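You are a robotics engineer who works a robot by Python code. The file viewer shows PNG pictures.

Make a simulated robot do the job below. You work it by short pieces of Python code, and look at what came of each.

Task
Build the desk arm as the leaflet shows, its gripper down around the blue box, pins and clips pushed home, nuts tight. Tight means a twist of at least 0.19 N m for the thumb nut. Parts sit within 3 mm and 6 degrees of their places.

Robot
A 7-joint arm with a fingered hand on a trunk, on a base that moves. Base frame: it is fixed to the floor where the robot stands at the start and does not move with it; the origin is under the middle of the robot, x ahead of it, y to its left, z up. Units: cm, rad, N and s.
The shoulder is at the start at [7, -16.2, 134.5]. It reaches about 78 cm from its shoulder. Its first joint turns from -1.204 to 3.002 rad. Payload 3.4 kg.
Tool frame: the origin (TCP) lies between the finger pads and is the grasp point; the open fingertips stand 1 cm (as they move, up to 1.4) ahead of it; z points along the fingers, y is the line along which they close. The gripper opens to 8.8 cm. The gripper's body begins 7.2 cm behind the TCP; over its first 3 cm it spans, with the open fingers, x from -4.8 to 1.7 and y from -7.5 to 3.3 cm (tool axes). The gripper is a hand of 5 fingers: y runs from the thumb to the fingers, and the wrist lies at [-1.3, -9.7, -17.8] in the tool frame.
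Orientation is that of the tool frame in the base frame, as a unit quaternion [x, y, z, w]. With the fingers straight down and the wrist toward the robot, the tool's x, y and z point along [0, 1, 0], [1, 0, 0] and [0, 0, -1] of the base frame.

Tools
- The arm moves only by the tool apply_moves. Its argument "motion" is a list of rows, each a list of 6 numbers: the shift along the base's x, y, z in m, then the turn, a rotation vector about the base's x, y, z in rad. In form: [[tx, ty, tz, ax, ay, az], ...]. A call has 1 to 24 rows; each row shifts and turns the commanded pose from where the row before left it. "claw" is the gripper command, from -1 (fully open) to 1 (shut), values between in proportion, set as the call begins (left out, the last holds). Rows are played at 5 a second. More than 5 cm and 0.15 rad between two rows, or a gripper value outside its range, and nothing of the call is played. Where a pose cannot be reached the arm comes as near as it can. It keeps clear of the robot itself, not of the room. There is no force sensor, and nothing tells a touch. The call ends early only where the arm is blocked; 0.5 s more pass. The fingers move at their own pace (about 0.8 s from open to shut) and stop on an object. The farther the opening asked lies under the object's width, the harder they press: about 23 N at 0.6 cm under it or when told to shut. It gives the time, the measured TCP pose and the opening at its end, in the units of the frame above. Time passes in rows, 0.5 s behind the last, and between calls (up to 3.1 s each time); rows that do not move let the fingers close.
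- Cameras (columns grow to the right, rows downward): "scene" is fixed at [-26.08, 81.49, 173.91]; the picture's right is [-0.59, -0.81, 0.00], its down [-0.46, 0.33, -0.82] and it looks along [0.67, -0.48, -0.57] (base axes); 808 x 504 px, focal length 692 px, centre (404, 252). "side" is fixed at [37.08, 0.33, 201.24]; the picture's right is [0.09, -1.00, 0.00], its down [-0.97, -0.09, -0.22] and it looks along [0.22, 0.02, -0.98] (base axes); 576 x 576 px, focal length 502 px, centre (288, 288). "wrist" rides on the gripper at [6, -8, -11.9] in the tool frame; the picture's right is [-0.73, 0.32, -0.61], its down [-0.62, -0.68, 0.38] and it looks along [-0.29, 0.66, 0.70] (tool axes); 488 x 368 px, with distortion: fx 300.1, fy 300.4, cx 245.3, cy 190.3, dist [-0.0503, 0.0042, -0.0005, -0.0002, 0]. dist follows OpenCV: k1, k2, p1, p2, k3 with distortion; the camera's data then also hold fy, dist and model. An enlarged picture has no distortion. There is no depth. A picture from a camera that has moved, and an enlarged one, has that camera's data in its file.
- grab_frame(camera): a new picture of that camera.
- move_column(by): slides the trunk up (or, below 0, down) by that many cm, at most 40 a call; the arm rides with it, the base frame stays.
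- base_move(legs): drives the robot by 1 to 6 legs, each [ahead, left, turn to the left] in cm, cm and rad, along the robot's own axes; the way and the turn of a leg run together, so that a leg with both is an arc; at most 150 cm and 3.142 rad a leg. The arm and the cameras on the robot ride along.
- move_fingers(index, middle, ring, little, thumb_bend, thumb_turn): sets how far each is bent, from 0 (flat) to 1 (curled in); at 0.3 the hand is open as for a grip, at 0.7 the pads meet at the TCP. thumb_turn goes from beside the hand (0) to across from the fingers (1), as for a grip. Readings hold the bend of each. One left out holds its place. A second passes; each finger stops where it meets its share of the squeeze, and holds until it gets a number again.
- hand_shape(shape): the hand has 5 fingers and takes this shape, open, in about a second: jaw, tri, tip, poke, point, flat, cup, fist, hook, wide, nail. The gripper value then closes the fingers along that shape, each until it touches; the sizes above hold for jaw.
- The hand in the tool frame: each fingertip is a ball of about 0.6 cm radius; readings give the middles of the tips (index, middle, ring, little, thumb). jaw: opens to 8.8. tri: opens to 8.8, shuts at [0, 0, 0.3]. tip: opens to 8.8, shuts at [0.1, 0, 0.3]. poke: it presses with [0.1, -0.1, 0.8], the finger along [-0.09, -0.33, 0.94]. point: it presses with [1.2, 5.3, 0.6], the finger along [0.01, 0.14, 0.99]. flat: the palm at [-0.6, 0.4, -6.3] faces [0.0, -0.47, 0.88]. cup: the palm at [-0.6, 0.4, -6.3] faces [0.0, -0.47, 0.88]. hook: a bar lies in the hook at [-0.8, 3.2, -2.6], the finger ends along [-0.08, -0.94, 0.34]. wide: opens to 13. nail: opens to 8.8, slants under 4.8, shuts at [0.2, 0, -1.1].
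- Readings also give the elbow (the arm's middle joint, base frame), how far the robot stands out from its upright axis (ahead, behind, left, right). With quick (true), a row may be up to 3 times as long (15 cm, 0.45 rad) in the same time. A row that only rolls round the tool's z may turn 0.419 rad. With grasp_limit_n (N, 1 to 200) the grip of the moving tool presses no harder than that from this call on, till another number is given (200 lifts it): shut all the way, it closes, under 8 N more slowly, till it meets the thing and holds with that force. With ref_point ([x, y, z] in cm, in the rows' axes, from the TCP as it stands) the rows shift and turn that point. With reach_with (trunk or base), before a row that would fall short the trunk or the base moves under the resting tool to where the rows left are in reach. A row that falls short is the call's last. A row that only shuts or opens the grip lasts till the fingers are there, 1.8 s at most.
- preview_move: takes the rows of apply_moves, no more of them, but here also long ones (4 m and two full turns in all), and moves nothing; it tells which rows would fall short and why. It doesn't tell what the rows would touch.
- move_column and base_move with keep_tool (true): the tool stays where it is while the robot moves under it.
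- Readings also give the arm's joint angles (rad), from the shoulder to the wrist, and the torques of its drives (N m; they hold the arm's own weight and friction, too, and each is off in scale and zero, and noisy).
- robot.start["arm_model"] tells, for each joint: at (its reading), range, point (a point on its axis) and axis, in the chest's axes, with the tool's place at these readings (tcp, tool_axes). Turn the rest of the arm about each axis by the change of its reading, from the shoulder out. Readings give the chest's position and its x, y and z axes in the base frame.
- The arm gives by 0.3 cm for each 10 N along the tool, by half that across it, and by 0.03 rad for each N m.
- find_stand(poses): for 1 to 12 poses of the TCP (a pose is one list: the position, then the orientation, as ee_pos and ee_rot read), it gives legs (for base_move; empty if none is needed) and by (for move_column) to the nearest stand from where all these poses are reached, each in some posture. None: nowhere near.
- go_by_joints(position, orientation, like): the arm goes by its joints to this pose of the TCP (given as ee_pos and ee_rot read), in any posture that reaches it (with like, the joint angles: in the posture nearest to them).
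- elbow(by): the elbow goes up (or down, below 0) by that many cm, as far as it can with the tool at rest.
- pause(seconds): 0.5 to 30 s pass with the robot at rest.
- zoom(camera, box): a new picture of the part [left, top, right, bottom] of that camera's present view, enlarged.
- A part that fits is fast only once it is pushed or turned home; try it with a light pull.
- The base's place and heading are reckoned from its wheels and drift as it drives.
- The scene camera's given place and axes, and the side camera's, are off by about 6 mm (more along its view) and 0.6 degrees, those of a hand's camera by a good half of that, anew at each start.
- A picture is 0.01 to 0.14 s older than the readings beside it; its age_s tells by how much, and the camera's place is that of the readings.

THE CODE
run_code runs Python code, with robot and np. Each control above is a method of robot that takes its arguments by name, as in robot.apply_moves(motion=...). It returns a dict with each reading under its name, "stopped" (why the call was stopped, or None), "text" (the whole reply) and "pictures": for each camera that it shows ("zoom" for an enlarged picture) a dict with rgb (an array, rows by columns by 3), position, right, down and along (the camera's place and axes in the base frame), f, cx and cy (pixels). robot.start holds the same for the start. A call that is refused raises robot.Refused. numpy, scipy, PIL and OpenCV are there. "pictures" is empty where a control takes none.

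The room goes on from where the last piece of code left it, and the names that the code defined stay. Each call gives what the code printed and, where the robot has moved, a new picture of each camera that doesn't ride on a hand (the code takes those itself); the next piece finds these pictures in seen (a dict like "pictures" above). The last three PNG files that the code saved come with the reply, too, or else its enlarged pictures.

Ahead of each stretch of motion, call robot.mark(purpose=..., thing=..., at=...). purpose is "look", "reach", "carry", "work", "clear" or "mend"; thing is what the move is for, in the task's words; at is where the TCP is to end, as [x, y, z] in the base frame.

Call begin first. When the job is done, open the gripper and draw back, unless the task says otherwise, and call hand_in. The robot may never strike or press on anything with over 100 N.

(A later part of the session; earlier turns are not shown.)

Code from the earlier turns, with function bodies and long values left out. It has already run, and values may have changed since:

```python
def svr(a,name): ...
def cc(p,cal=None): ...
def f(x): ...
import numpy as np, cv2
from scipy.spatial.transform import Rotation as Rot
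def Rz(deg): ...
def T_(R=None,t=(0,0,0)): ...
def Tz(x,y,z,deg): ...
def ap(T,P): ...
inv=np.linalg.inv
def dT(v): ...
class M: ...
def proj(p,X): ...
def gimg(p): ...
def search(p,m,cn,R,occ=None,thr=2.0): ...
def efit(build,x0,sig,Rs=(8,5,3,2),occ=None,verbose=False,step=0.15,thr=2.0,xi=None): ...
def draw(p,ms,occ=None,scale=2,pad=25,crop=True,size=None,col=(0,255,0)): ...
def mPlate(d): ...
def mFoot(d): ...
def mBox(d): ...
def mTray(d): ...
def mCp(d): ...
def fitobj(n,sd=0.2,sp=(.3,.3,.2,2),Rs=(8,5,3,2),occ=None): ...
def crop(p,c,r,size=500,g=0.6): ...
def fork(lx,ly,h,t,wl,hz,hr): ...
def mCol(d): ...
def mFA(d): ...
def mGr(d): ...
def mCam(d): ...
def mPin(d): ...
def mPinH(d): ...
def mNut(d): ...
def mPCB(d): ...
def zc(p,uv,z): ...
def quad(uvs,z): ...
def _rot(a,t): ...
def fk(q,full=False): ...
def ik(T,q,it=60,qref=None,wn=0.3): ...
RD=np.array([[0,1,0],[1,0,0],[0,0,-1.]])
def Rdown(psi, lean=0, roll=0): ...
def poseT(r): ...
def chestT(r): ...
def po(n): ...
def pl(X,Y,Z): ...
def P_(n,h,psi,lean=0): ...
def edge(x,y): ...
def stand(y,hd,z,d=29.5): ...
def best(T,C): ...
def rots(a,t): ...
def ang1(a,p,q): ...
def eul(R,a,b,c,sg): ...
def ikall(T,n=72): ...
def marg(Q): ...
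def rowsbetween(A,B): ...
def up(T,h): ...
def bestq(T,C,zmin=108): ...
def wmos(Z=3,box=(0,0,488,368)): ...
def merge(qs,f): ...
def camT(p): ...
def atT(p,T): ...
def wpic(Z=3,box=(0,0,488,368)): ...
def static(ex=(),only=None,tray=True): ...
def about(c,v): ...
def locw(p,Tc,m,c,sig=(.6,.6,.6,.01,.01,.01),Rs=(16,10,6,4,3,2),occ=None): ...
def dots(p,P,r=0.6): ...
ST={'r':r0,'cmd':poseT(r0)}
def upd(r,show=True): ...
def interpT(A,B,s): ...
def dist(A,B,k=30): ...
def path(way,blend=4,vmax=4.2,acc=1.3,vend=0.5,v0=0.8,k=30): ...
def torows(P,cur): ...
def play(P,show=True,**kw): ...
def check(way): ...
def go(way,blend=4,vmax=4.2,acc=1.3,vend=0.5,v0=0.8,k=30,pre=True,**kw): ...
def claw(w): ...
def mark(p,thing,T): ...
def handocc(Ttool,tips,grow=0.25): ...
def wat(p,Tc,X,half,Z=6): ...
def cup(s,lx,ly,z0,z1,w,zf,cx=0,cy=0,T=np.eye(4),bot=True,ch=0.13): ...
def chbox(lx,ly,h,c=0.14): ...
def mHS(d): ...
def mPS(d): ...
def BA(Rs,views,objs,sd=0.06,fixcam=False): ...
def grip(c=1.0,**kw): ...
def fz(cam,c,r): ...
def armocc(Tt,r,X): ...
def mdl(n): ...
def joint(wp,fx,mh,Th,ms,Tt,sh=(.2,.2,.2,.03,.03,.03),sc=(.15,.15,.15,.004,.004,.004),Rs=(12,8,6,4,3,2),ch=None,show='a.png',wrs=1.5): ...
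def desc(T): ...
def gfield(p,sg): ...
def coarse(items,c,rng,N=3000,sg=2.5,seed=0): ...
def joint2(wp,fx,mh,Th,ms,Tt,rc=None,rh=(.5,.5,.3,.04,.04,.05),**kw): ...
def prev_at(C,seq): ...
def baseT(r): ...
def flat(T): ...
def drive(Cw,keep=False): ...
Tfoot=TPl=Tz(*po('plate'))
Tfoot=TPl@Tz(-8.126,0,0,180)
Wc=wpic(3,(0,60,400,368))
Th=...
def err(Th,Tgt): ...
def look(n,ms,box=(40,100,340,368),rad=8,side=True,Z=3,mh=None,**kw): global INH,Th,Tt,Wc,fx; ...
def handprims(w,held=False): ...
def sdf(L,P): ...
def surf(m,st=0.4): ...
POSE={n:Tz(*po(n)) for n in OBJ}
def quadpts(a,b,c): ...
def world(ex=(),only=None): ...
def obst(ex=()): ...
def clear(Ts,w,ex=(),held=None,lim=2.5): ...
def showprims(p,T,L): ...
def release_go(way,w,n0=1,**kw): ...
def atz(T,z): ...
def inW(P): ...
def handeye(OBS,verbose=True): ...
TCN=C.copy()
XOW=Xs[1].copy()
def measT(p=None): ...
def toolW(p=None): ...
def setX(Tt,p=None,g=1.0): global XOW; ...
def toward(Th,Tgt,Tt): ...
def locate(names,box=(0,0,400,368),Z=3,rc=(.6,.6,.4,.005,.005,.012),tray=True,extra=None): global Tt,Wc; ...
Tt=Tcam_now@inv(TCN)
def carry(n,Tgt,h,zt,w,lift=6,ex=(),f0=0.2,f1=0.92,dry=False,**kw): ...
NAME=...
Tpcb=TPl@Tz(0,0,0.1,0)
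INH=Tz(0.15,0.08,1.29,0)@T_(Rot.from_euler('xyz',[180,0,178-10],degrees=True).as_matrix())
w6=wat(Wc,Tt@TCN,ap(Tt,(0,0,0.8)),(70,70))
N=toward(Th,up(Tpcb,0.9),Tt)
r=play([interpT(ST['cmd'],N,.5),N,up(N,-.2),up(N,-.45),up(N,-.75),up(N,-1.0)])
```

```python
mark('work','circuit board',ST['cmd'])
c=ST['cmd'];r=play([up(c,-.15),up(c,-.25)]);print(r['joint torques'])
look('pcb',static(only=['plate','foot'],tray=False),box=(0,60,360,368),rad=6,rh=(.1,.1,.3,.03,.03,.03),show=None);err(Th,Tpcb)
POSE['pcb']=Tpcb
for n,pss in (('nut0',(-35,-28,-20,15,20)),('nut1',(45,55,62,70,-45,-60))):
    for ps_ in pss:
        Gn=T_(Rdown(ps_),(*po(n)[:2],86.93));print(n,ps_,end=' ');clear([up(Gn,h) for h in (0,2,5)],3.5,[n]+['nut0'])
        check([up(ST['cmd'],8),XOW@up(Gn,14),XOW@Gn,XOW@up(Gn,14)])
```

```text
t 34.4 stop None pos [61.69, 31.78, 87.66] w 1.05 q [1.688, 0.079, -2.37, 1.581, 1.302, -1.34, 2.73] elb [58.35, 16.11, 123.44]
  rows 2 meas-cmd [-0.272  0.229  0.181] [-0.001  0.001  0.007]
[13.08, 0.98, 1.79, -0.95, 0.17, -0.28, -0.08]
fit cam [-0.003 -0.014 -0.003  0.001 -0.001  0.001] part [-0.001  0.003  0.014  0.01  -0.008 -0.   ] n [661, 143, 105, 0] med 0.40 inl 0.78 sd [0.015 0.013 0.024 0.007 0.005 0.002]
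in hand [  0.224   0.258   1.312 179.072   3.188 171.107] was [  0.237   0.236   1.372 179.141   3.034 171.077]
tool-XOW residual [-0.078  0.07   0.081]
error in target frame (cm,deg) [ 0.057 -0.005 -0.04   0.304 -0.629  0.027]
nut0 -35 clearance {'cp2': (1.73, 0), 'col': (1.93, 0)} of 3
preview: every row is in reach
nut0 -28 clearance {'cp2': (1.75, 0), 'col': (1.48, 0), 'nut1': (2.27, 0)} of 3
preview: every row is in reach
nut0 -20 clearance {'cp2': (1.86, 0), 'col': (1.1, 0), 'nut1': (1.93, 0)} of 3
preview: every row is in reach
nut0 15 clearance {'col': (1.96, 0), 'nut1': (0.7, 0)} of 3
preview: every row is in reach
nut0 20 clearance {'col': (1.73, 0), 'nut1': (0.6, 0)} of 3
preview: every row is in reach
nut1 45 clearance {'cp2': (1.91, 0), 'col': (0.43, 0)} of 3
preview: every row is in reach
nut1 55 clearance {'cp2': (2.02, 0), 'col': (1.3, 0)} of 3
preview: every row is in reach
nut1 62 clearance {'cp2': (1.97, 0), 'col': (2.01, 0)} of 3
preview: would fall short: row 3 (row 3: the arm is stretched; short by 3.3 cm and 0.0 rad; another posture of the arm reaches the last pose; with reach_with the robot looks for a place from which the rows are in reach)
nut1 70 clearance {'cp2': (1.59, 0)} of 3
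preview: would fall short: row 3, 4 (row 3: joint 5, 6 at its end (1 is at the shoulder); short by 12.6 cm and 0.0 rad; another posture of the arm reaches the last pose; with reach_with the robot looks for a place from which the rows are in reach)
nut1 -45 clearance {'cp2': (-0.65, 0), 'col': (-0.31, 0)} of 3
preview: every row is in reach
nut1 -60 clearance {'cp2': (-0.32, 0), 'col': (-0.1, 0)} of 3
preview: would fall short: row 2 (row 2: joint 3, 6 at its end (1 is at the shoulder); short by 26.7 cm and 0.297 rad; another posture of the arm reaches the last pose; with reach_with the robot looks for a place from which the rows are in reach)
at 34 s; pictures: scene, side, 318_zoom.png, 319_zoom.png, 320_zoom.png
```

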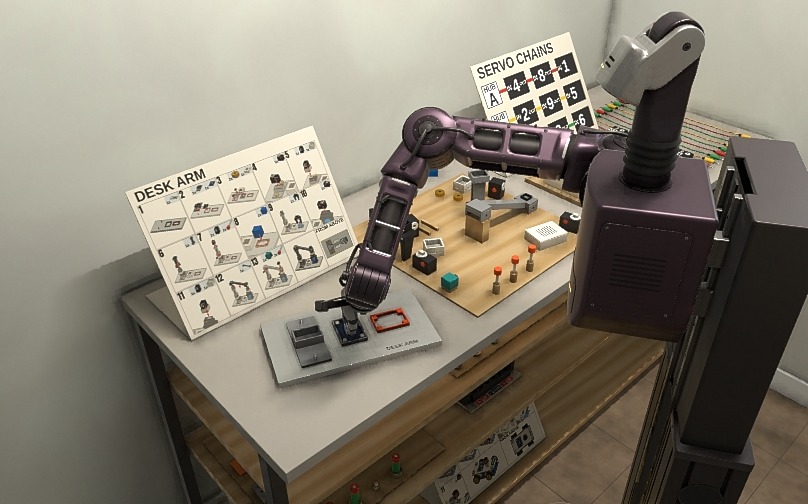

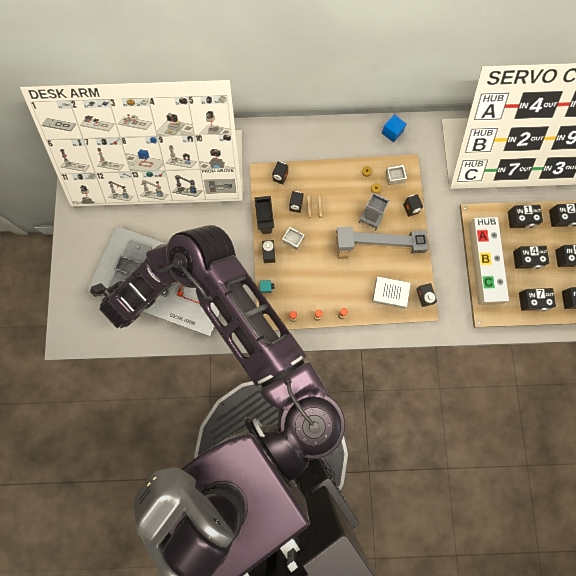

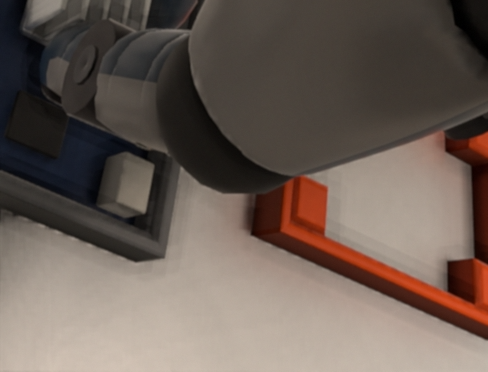

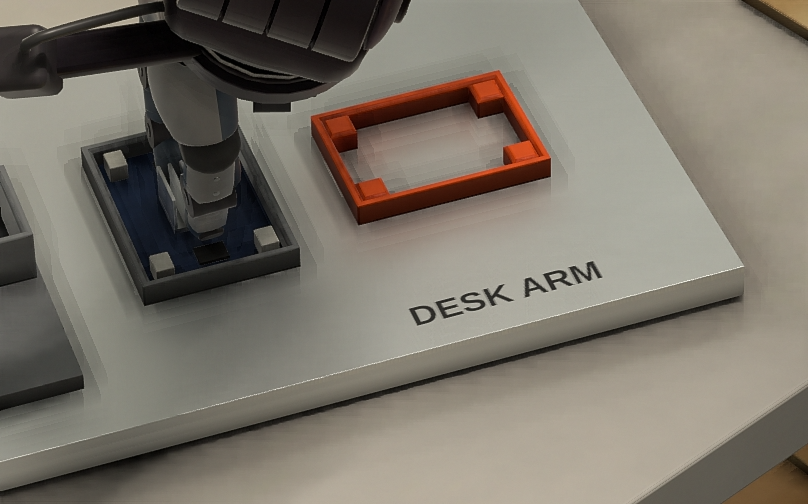

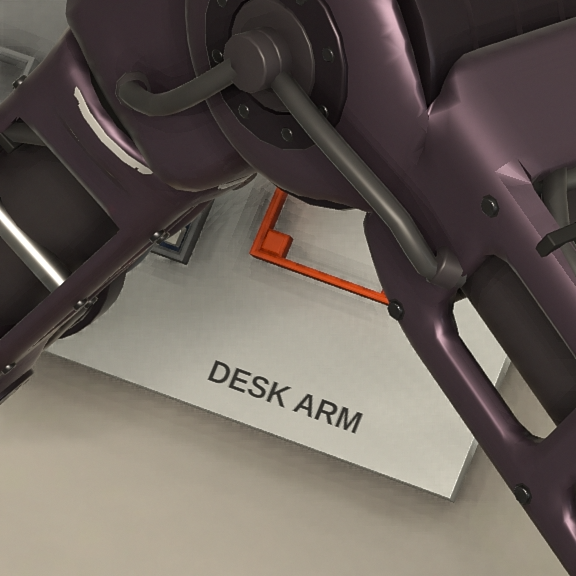

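```python
def reach(n,Gw,w,h=4.5,zt=100,lift=6,f0=0.22,f1=0.92,ex=(),dry=False,n0=1,**kw):
    H=XOW@up(Gw,h);c=ST['cmd']
    way=[up(c,lift),atz(interpT(c,H,f0),max(zt,c[2,3]+lift)),atz(interpT(c,H,f1),max(zt,H[2,3]+2.5)),up(H,2.5),H]
    if way[2][2,3]-way[3][2,3]<2: way.pop(3)
    P=path([c]+way,5,4.6,1.4,.6);clear(inW(P),w,list(ex))
    if dry: return check(way)
    mark('reach',NAME[n],XOW@Gw);return release_go(way,w,n0,**kw)
Gn=T_(Rdown(-30),(*po('nut0')[:2],86.93))
r=reach('nut0',Gn,3.7,h=3.5,ex=['pcb'])
locate(['nut0','nut1','cp2','box','ps1','col'],box=(0,60,440,368))
```

```text
clearance {'plate': (0.69, 0)} of 18
preview: every row is in reach
t 40.1 stop None pos [92.67, -14.6, 90.41] w 3.76 q [1.593, 1.25, -2.185, 1.08, 1.131, -0.805, 1.428] elb [61.27, -17.51, 120.21]
  rows 19 meas-cmd [-0.393  0.085  0.143] [ 0.002 -0.     0.006]
fit cam [ 0.01  -0.002 -0.003 -0.001  0.001 -0.   ] part [0. 0. 0. 0. 0. 0.] n [364] med 0.26 inl 0.98 sd [0. 0. 0. 0. 0. 0.]
tool [  93.05   -13.931   90.523 -179.904   -0.224   60.254] resid [ 0.128  0.055 -0.073  0.134 -0.034 -0.003]
at 40 s; pictures: scene, side, a.png
```

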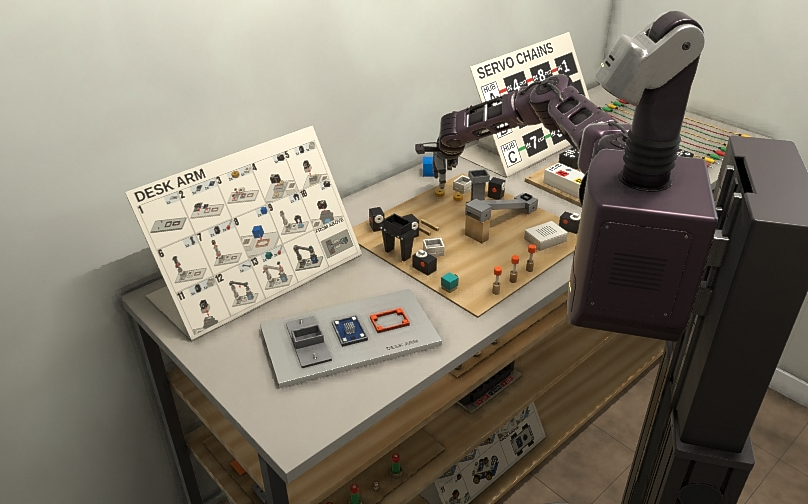

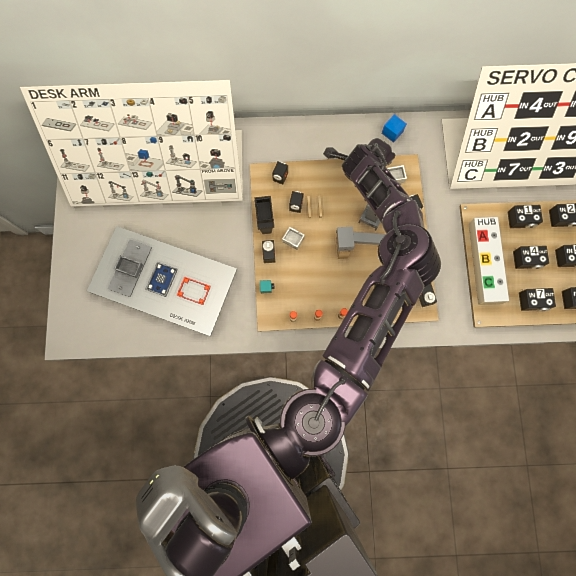

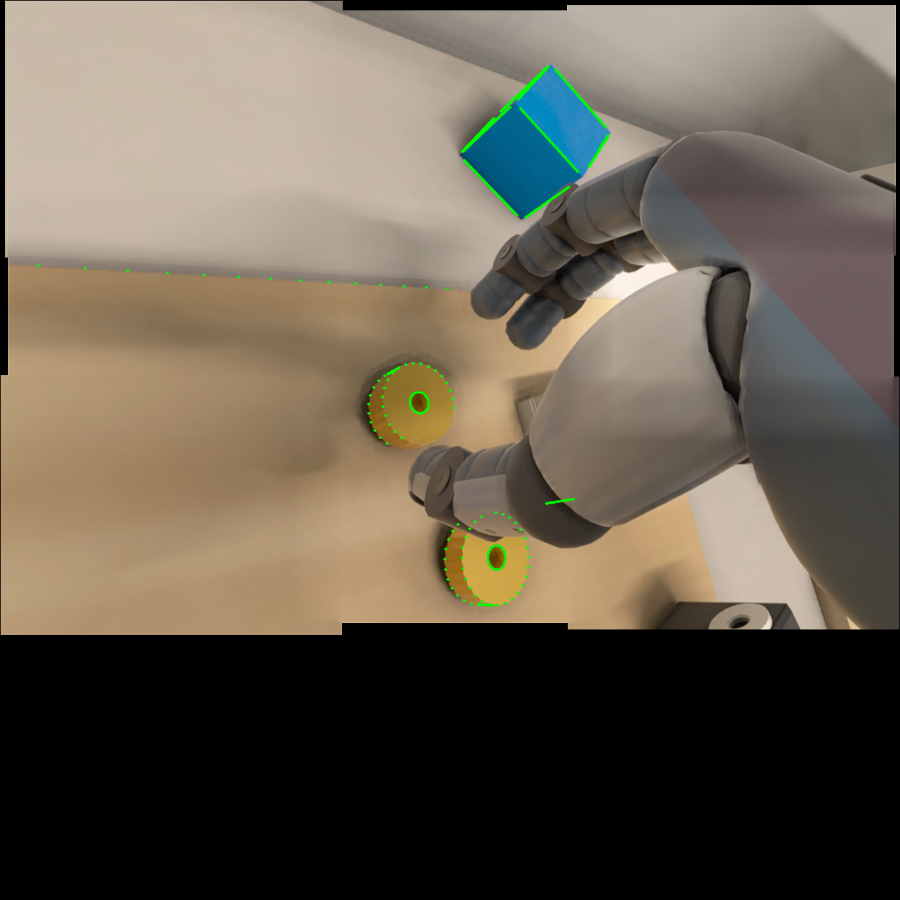

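```python
def handocc(Ttool,tips,grow=0.15):
    m=M();tips=np.array(tips);w=(tips[0][1]+tips[1][1])/2-tips[4][1]-1.2
    for k,a,b,r_ in handprims(max(w,0.5))[:-4]:
        L=np.linalg.norm(b-a);d=(b-a)/L if L>1e-3 else np.array([0,0,1.]);m.cylinder(a-d*r_*.75,b+d*r_*.75,r_+grow)
    m.cylinder((0,-0.3*w-1.3,-3.6),(0,-2.2,-9.5),1.6+grow)
    return m.moved(Ttool)
def rebase(d):
    ST['cmd']=T_(Rot.from_rotvec(d[3:]).as_matrix()@ST['cmd'][:3,:3],ST['cmd'][:3,3]+d[:3])
rebase(np.array([-0.28,0.16,0.05,0.002,0.001,0.006]))
def pick(n,Gw,w,F=200,**kw):
    global INH
    N=toward(Tt,Gw,Tt);h=ST['cmd'][2,3]-N[2,3]
    r=go([up(N,h*0.55),N],blend=1.2,vmax=1.6,vend=0.4,claw=claw(w),grasp_limit_n=F)
    r=grip();INH=inv(Gw)@POSE[n];return r
r=pick('nut0',Gn,3.7,14)
look('nut0',static(only=['nut1','box']),box=(120,100,360,368),rad=5,side=False,rc=None,sc=(.05,.05,.05,.002,.002,.002),sh=(.2,.2,.2,.05,.05,0));print(desc(Th),desc(POSE['nut0']))
```

```text
preview: every row is in reach
t 41.4 stop None pos [92.97, -14.53, 86.5] w 3.76 q [1.447, 1.173, -2.175, 0.955, 1.187, -0.691, 1.447] elb [61.82, -15.89, 118.58]
  rows 4 meas-cmd [-0.086  0.159 -0.224] [ 0.004 -0.002  0.002]
t 43.1 stop None pos [93.07, -14.68, 86.62] w 1.69 q [1.445, 1.173, -2.175, 0.953, 1.187, -0.691, 1.445] elb [61.82, -15.89, 118.58]
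  tips [[0.76, 1.35, 0.28], [-0.85, 1.32, 0.37], [-2.07, -0.61, -5.16], [-3.02, -0.72, -5.63], [0.01, -1.5, 0.23]]
fit cam [ 0.047 -0.009 -0.041  0.001  0.001 -0.   ] part [-0.022  0.026  0.043 -0.007  0.009  0.   ] n [134, 29, 20] med 0.34 inl 0.91 sd [0.042 0.047 0.062 0.028 0.031 0.   ]
in hand [  -0.011    0.119    0.681 -178.384   -1.847   61.859] was [  0.      0.      0.855 180.      0.     60.   ]
tool-XOW residual [ 0.047 -0.009 -0.041]
[ 93.45  -14.113  86.078   1.741   1.851  -1.585] [ 93.323 -14.095  86.075   0.      0.     -0.   ]
at 43 s; pictures: scene, side, a.png
```

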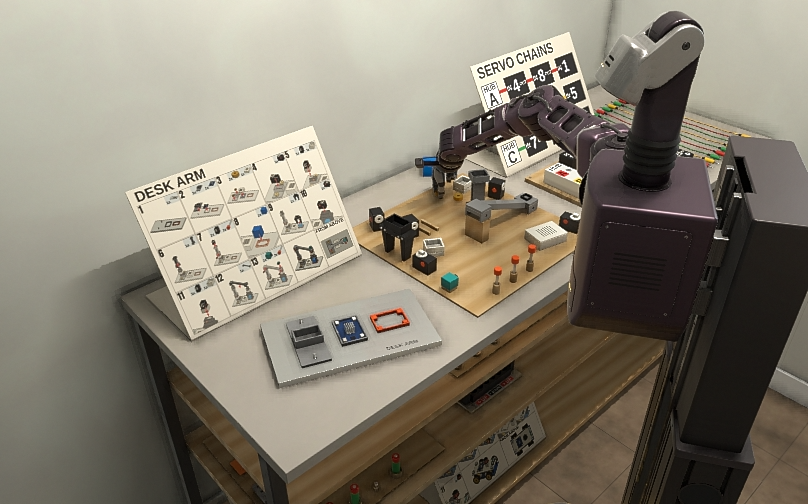

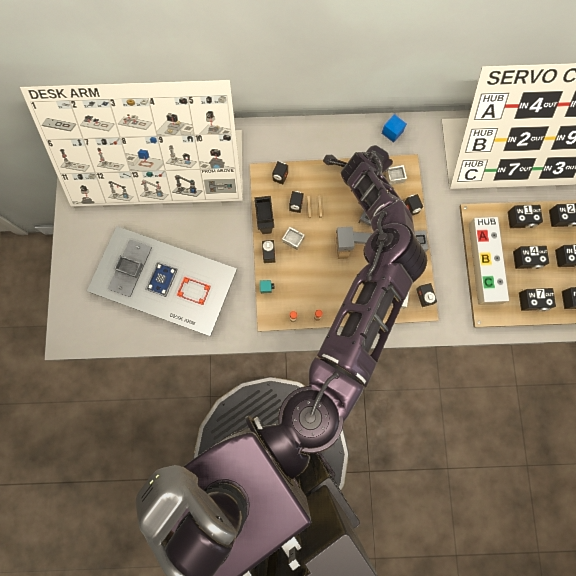

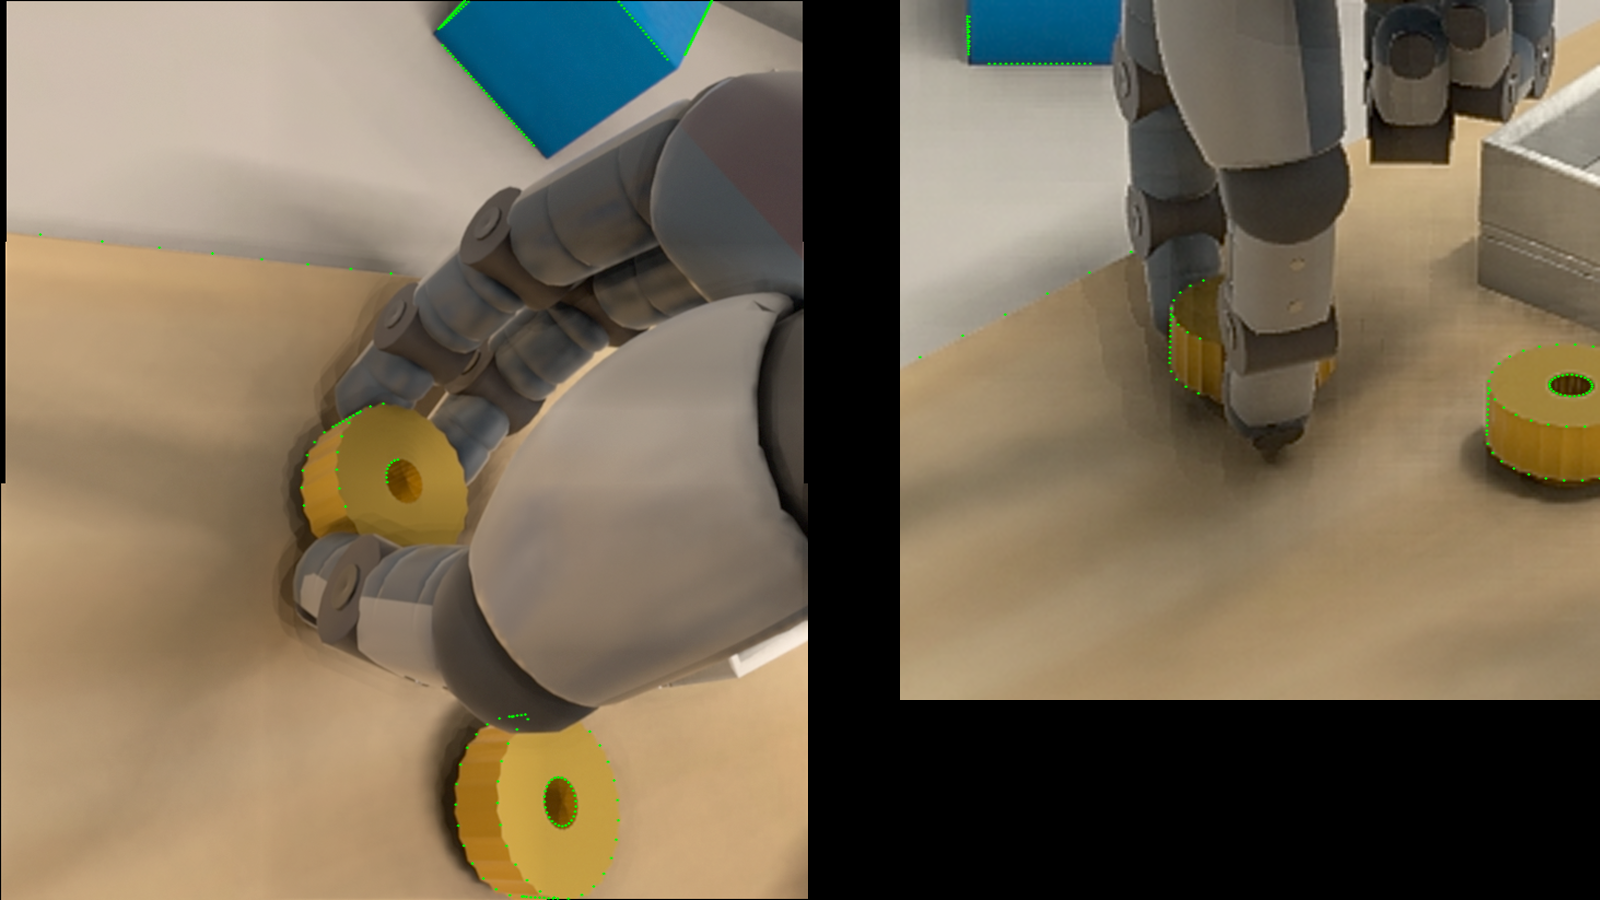

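```python
def handocc(Ttool,tips,grow=0.15):
    m=M();tips=np.array(tips);w=(tips[0][1]+tips[1][1])/2-tips[4][1]-1.2
    for k,a,b,r_ in handprims(max(w,0.5))[:-4]:
        L=np.linalg.norm(b-a);d=(b-a)/L if L>1e-3 else np.array([0,0,1.])
        if r_==1.5: m.cylinder(a-d*.5,a+d*1.2,1.0).cylinder(a+d*1.2,b+d*1.5,1.35)
        else: m.cylinder(a-d*r_*.6,b+d*r_*.6,r_+grow-0.15)
    return m.moved(Ttool)
ZF=0.6
for Y in (5.212,-5.212):
    for ps_ in (130,100,60,20,0,-15,-30,-40):
        print(Y,ps_,end=' ');clear(T_(Rdown(ps_),pl(-8.126,Y,ZF+1.08)),3.2,['nut0','plate'])
INH=T_(RD.T,(0,0.1,0.70))
Tn=T_(Rz(125),pl(-8.126,5.212,1.6))
carry('nut0',Tn,1.0,101,2.4,lift=9,f0=.1,dry=True)
```

```text
5.212 130 clearance {'foot': (0.12, 0)} of 1
5.212 100 clearance {'foot': (0.02, 0)} of 1
5.212 60 clearance {'foot': (0.02, 0)} of 1
5.212 20 clearance {'foot': (0.03, 0)} of 1
5.212 0 clearance {'foot': (0.02, 0)} of 1
5.212 -15 clearance {'foot': (0.05, 0)} of 1
5.212 -30 clearance {'foot': (0.02, 0)} of 1
5.212 -40 clearance {'foot': (0.01, 0)} of 1
-5.212 130 clearance {'foot': (0.03, 0)} of 1
-5.212 100 clearance {'foot': (0.02, 0)} of 1
-5.212 60 clearance {'foot': (0.02, 0)} of 1
-5.212 20 clearance {'foot': (-0.04, 0)} of 1
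-5.212 0 clearance {'foot': (-0.21, 0)} of 1
-5.212 -15 clearance {'foot': (-0.12, 0)} of 1
-5.212 -30 clearance {'foot': (-0.03, 0)} of 1
-5.212 -40 clearance {'foot': (0.01, 0)} of 1
clearance {'cp2': (2.4, 0), 'col': (2.03, 0), 'nut1': (2.48, 0), 'plate': (1.36, 24), 'foot': (1.19, 24)} of 25
preview: every row is in reach
at 43 s; pictures: scene, side
```

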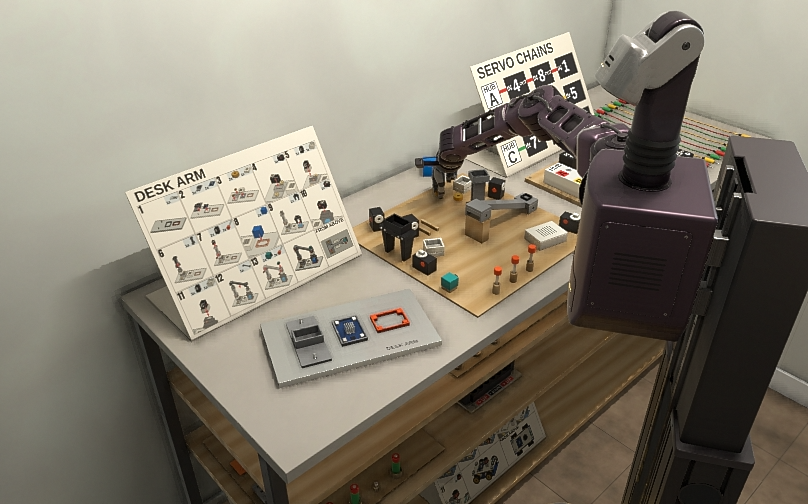

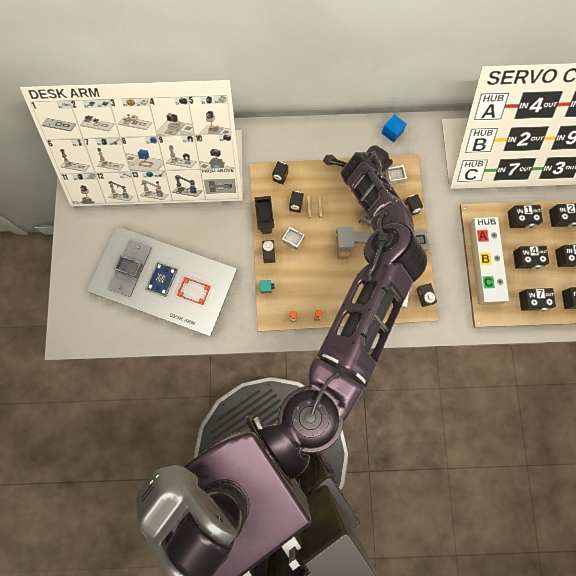

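```python
Tn=T_(Rz(117),pl(-8.126,5.212,1.6))
r=carry('nut0',Tn,0.9,100,2.4,lift=8,f0=.1)
def mStud(): return M()
PLS=static(only=['plate','foot','pcb'],tray=False)
look('nut0',PLS,box=(0,40,360,368),rad=4,side=False,sh=(.2,.2,.2,.05,.05,0),rh=(.2,.2,.2,.05,.05,0));err(Th,Tn)
```

```text
clearance {'cp2': (2.4, 0), 'col': (2.02, 0), 'nut1': (2.48, 0), 'plate': (1.28, 23), 'foot': (1.26, 23)} of 24
preview: every row is in reach
t 48.4 stop None pos [69.25, 38.45, 89.56] w 1.51 q [1.321, 0.368, -1.632, 0.82, 2.114, -0.946, -1.155] elb [61.73, 8.37, 114.17]
  rows 24 meas-cmd [-0.008  0.06  -0.035] [ 0.005  0.002 -0.003]
fit cam [ 0.008  0.001  0.025 -0.002 -0.001  0.001] part [-0.015 -0.007 -0.028 -0.009 -0.011  0.   ] n [1000, 46, 40] med 0.50 inl 0.80 sd [0.02  0.021 0.023 0.025 0.024 0.   ]
in hand [  0.009  -0.007   0.689 178.711  -0.846  89.998] was [  0.    0.1   0.7 180.    0.   90. ]
tool-XOW residual [-0.009 -0.026  0.035]
error in target frame (cm,deg) [ 0.078  0.004  0.917 -1.24   0.647 -0.3  ]
at 48 s; pictures: scene, side, a.png
```

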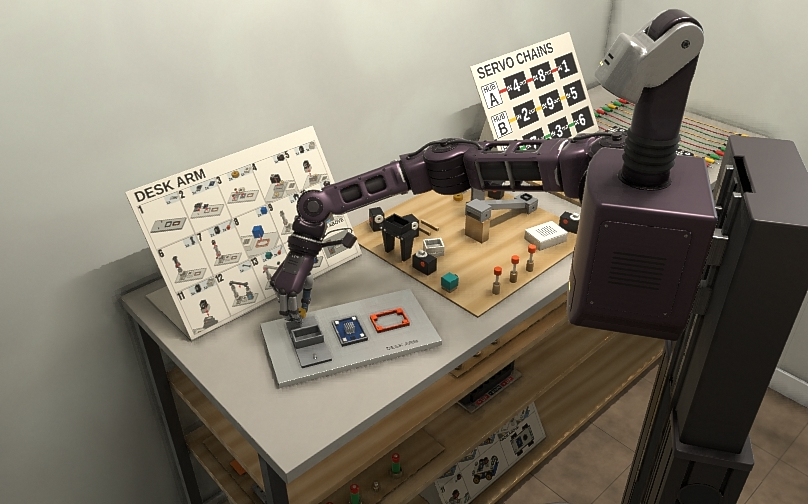

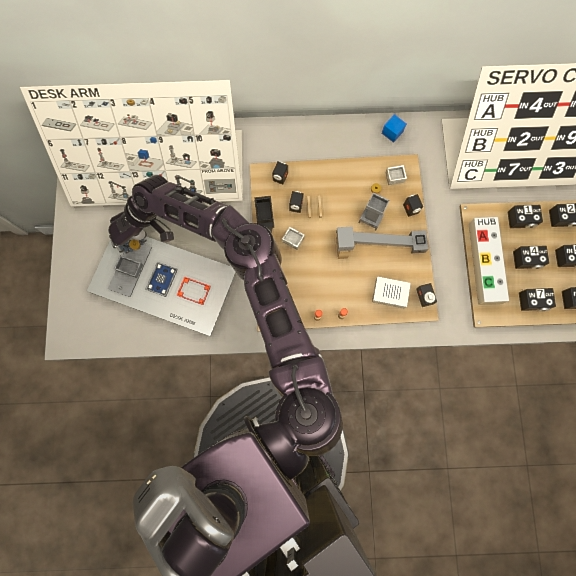

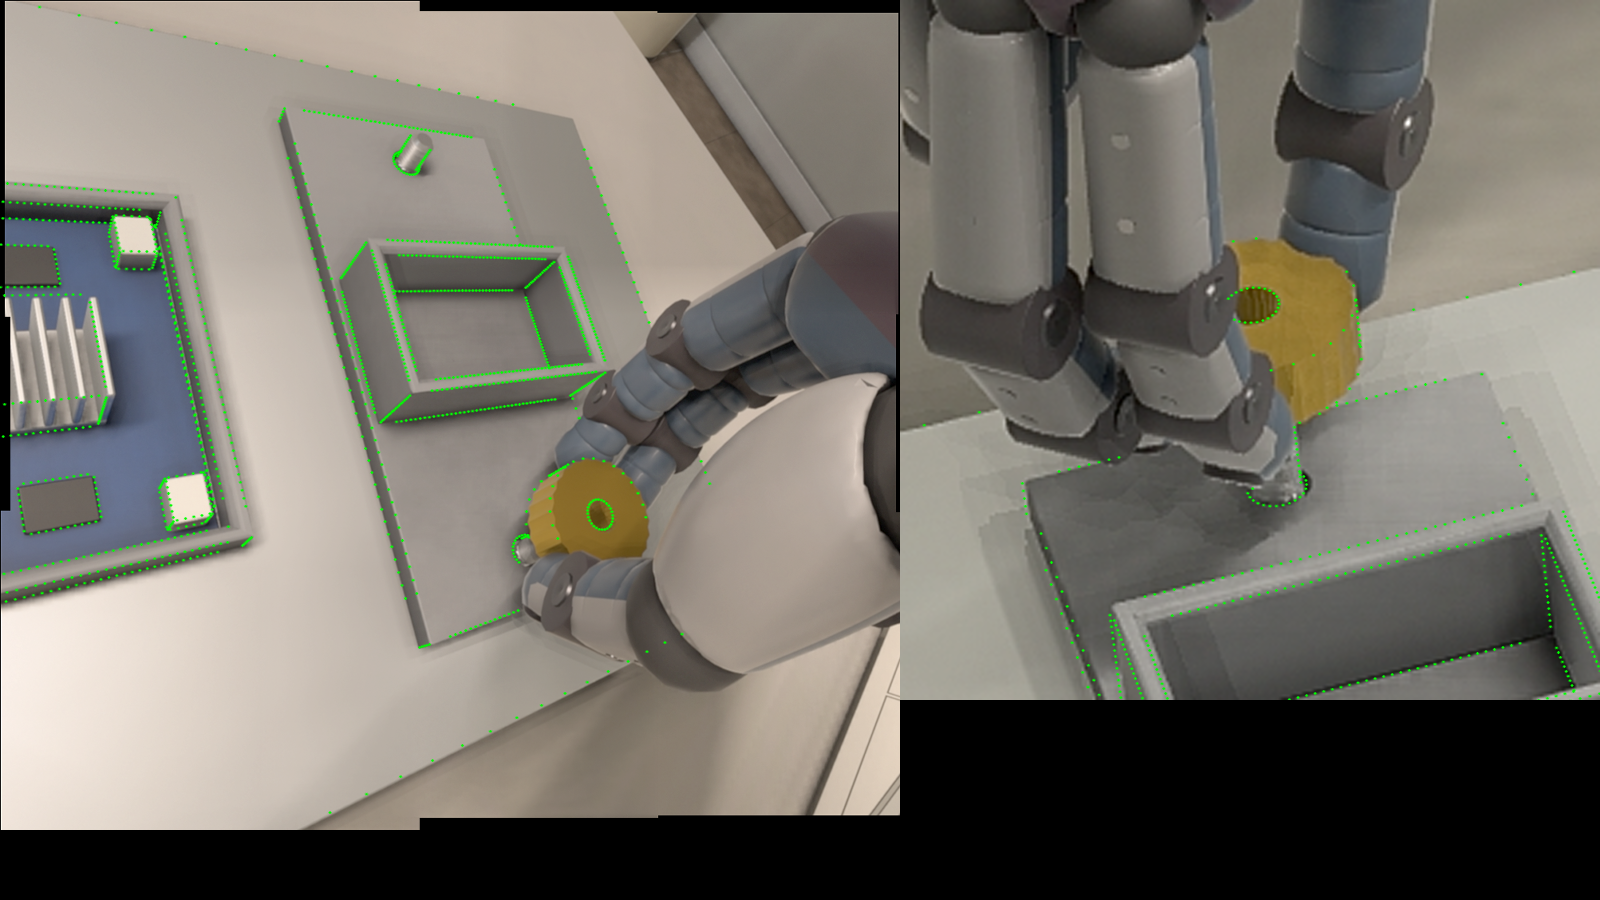

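```python
def level(Th,T): return T_(T[:3,:3],Th[:3,3])
N=toward(level(Th,Tn),up(Tn,0.2),Tt)
r=play([interpT(ST['cmd'],N,.6),N,up(N,-.2),up(N,-.4),up(N,-.6)]);print(r['joint torques'])
def looknut(n,**kw):
    look(n,PLS,box=(0,40,360,368),rad=4,side=True,sh=(.2,.2,.2,.03,.03,0),rh=(.2,.2,.3,.03,.03,0),**kw);print('nut in plate frame',desc(inv(TPl)@Th))
looknut('nut0')
```

```text
t 49.6 stop None pos [69.37, 38.39, 88.35] w 1.51 q [1.293, 0.347, -1.616, 0.768, 2.115, -0.949, -1.194] elb [61.27, 8.93, 113.76]
  rows 5 meas-cmd [0.073 0.067 0.072] [ 0.007  0.002 -0.003]
[16.94, 0.7, 3.4, -0.57, 0.18, 0.64, -0.13]
fit cam [ 0.015  0.002  0.008 -0.    -0.     0.001] part [-0.019  0.015 -0.009  0.006  0.004  0.   ] n [975, 56, 44, 59] med 0.56 inl 0.79 sd [0.018 0.02  0.021 0.019 0.019 0.   ]
in hand [  0.036  -0.01    0.619 179.245  -1.478  89.988] was [  0.009  -0.007   0.689 178.711  -0.846  89.998]
tool-XOW residual [-0.072  0.023  0.013]
nut in plate frame [  -8.117    5.223    1.391   -0.782    1.123 -138.356]
at 50 s; pictures: scene, side, a.png
```

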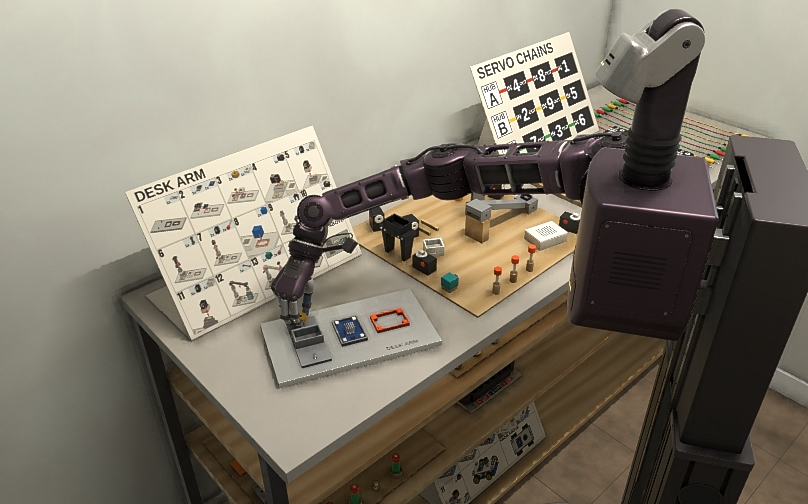

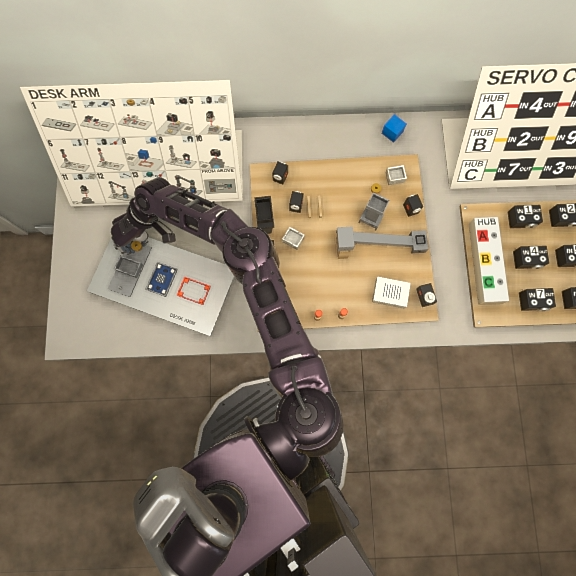

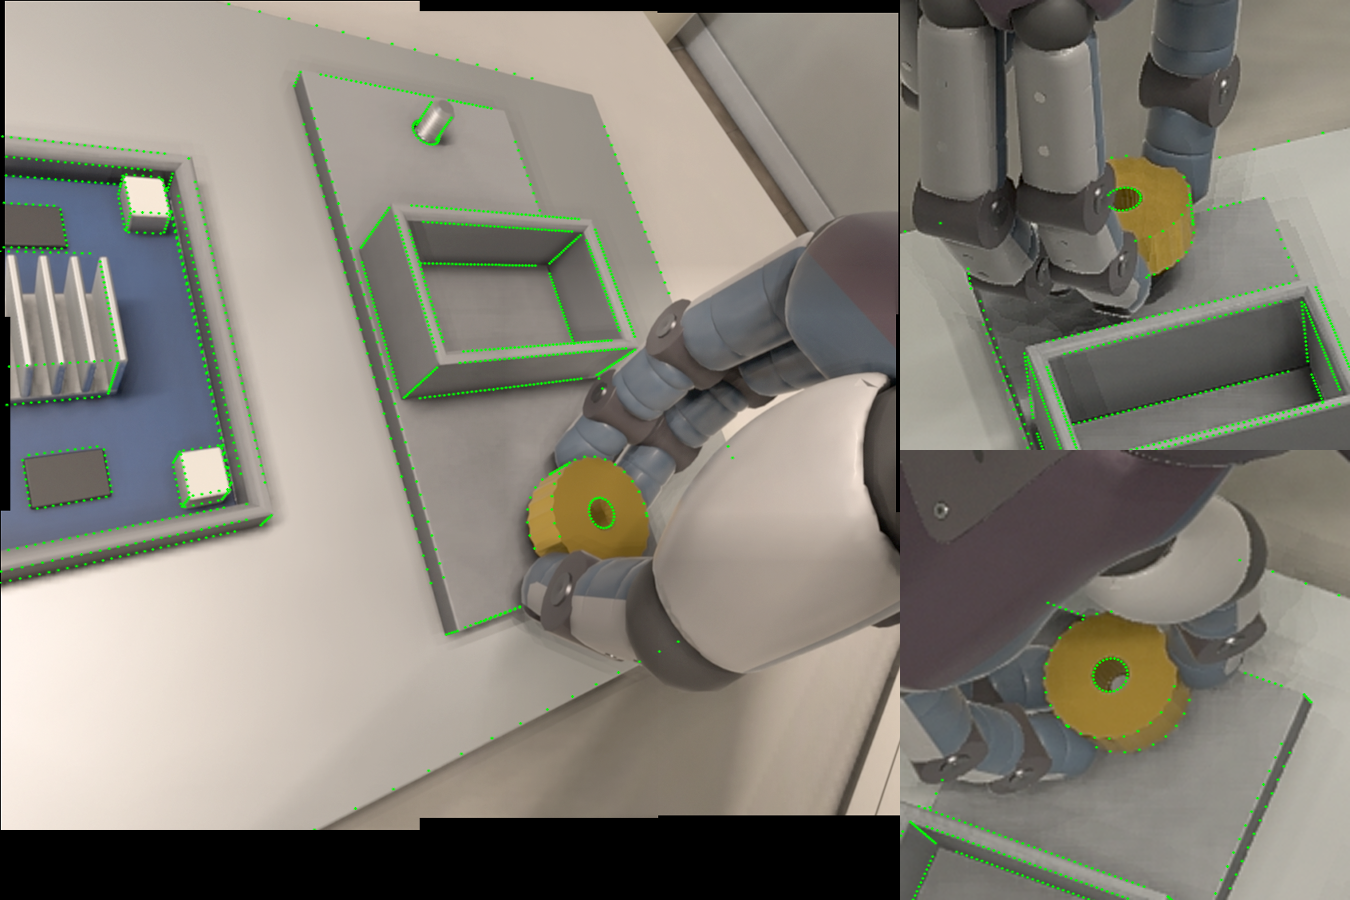

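```python
def rollsteps(a,vm,acc=0.1):
    s=np.linspace(0,abs(a),300);v=np.minimum(vm,np.sqrt(0.03**2+2*acc*np.minimum(s,abs(a)-s)));t=np.r_[0,np.cumsum(np.diff(s)/((v[1:]+v[:-1])/2))];n=int(np.ceil(t[-1]))
    return np.sign(a)*np.interp(np.linspace(0,t[-1],n+1)[1:],t,s)
def rollP(c,deg,vm=0.2,acc=0.1): return [T_(Rot.from_euler('z',a).as_matrix()@c[:3,:3],c[:3,3]) for a in rollsteps(np.radians(deg),vm,acc)]
mark('work','thumb nut',ST['cmd'])
P=rollP(ST['cmd'],-145,0.2)
assert check(P)
r=play(P);print(r['joint torques'])
looknut('nut0')
```

```text
preview: every row is in reach
t 52.9 stop None pos [69.25, 38.32, 88.29] w 1.54 q [1.466, -0.026, -2.126, 0.831, 1.292, -1.429, 2.182] elb [55.62, 18.57, 117.1]
  rows 15 meas-cmd [-0.047 -0.003  0.012] [-0.    -0.005 -0.001]
[17.05, -0.3, 2.26, -1.81, -0.26, 0.13, 0.1]
fit cam [ 0.024 -0.014 -0.05  -0.003 -0.     0.   ] part [ 0.03  -0.014 -0.011 -0.003 -0.01   0.   ] n [563, 58, 33, 0] med 0.45 inl 0.79 sd [0.03  0.024 0.035 0.019 0.021 0.   ]
in hand [ -0.02   -0.005   0.565 179.775  -0.657  89.986] was [  0.036  -0.01    0.619 179.245  -1.478  89.988]
tool-XOW residual [ 0.002  0.11  -0.1  ]
nut in plate frame [-8.098  5.272  1.273 -0.669  0.199 76.642]
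at 53 s; pictures: scene, side, a.png
```

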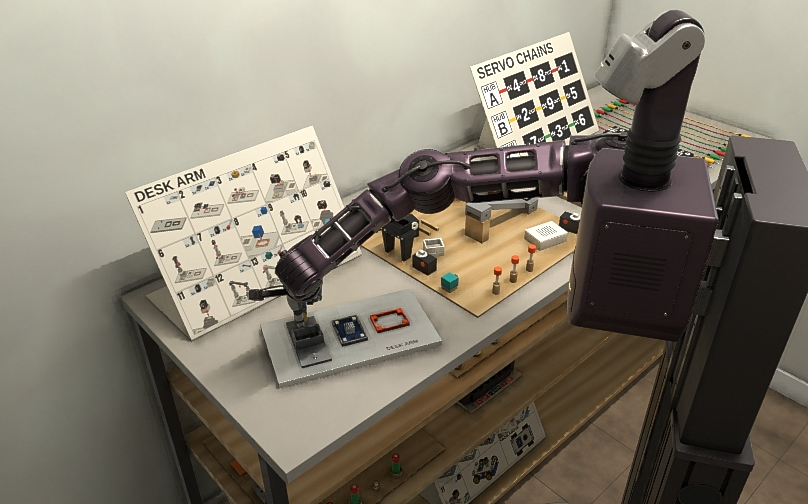

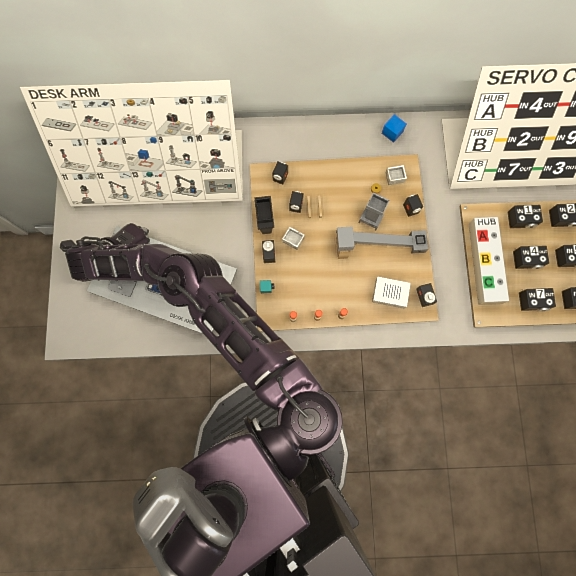

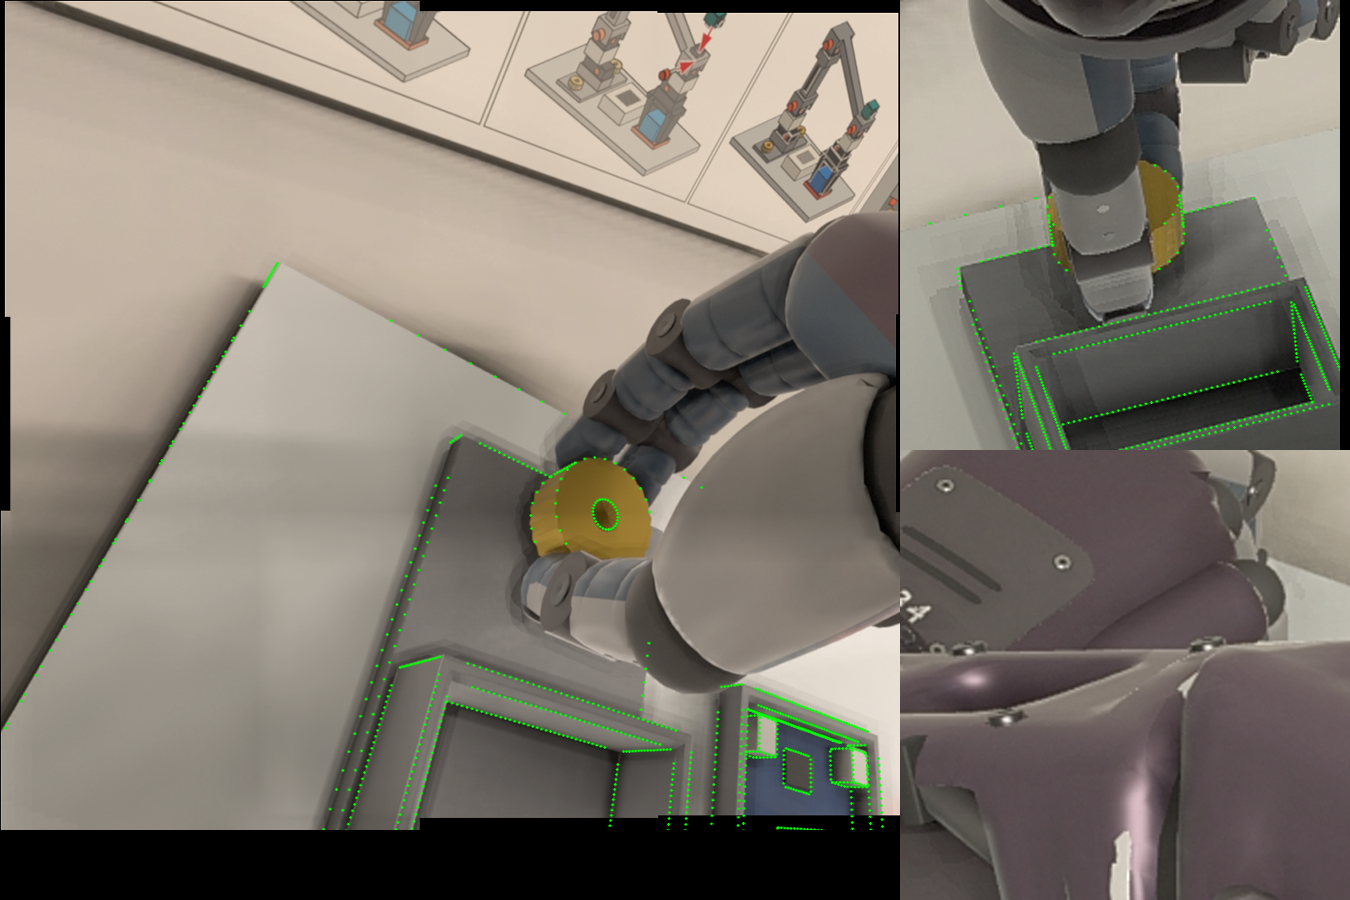

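```python
def psi(T): return np.degrees(np.arctan2(T[1,1],T[0,1]))
def nutz(n,Y,show='a.png'):
    "height of the nut on its stud from the fixed cameras (and wrist)"
    global NZ
    c=pl(-8.126,Y,NZ);ao=armocc(toolW(),ST['r'],XOW);ps=[dict(cc(fz(k,c,2.6)),rs=1) for k in ('scene','side')]
    b=lambda x:[(p,mdl(n).moved(TPl@T_(None,(-8.126+x[1],Y+x[2],x[0]))),M().add(ao).add(mdl('foot'),Tfoot)) for p in ps]
    best=None
    for z0 in (NZ,NZ-.12,NZ-.25):
        x,i=efit(b,[z0,0,0],[.3,.012,.012],Rs=(4,3,2,2));sc=sum(i['n'])*i['inl']
        if best is None or sc>best[0]: best=(sc,x,i)
    _,x,i=best;NZ=x[0];print('nut z %.3f'%NZ,x[1:],i['n'],'sd %.3f med %.2f'%(i['sd'][0],i['med']))
    if show: svr(np.hstack([draw(p,m,occ=o,crop=False,size=520) for p,m,o in b(x)]),show)
    return NZ
def back(to,dz=0,w=3.25):
    c=ST['cmd'];P=[c]+rollP(c,to-psi(c),0.32,0.13)
    if abs(dz)>1e-3: P.append(up(P[-1],dz))
    return play(P,claw=claw(w))
NZ=1.3
r=back(119);nutz('nut0',5.212);print(desc(inv(TPl)@toolW()),r['fingertips'])
```

```text
t 56.7 stop None pos [69.25, 38.34, 88.07] w 3.39 q [1.274, 0.328, -1.545, 0.723, 2.068, -1.018, -1.241] elb [60.89, 9.53, 112.97]
  rows 12 meas-cmd [-0.047  0.017 -0.208] [ 0.002  0.005 -0.003]
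nut z 1.338 [ 0.004 -0.002] [42, 82] sd 0.021 med 0.32
[ -8.      5.284   1.675 179.751  -0.21  -45.593] [[0.76, 2.18, 0.37], [-0.66, 2.16, 0.29], [-2.13, -0.55, -4.67], [-2.97, -0.7, -5.21], [-0.02, -2.28, 0.15]]
at 57 s; pictures: scene, side, a.png
```

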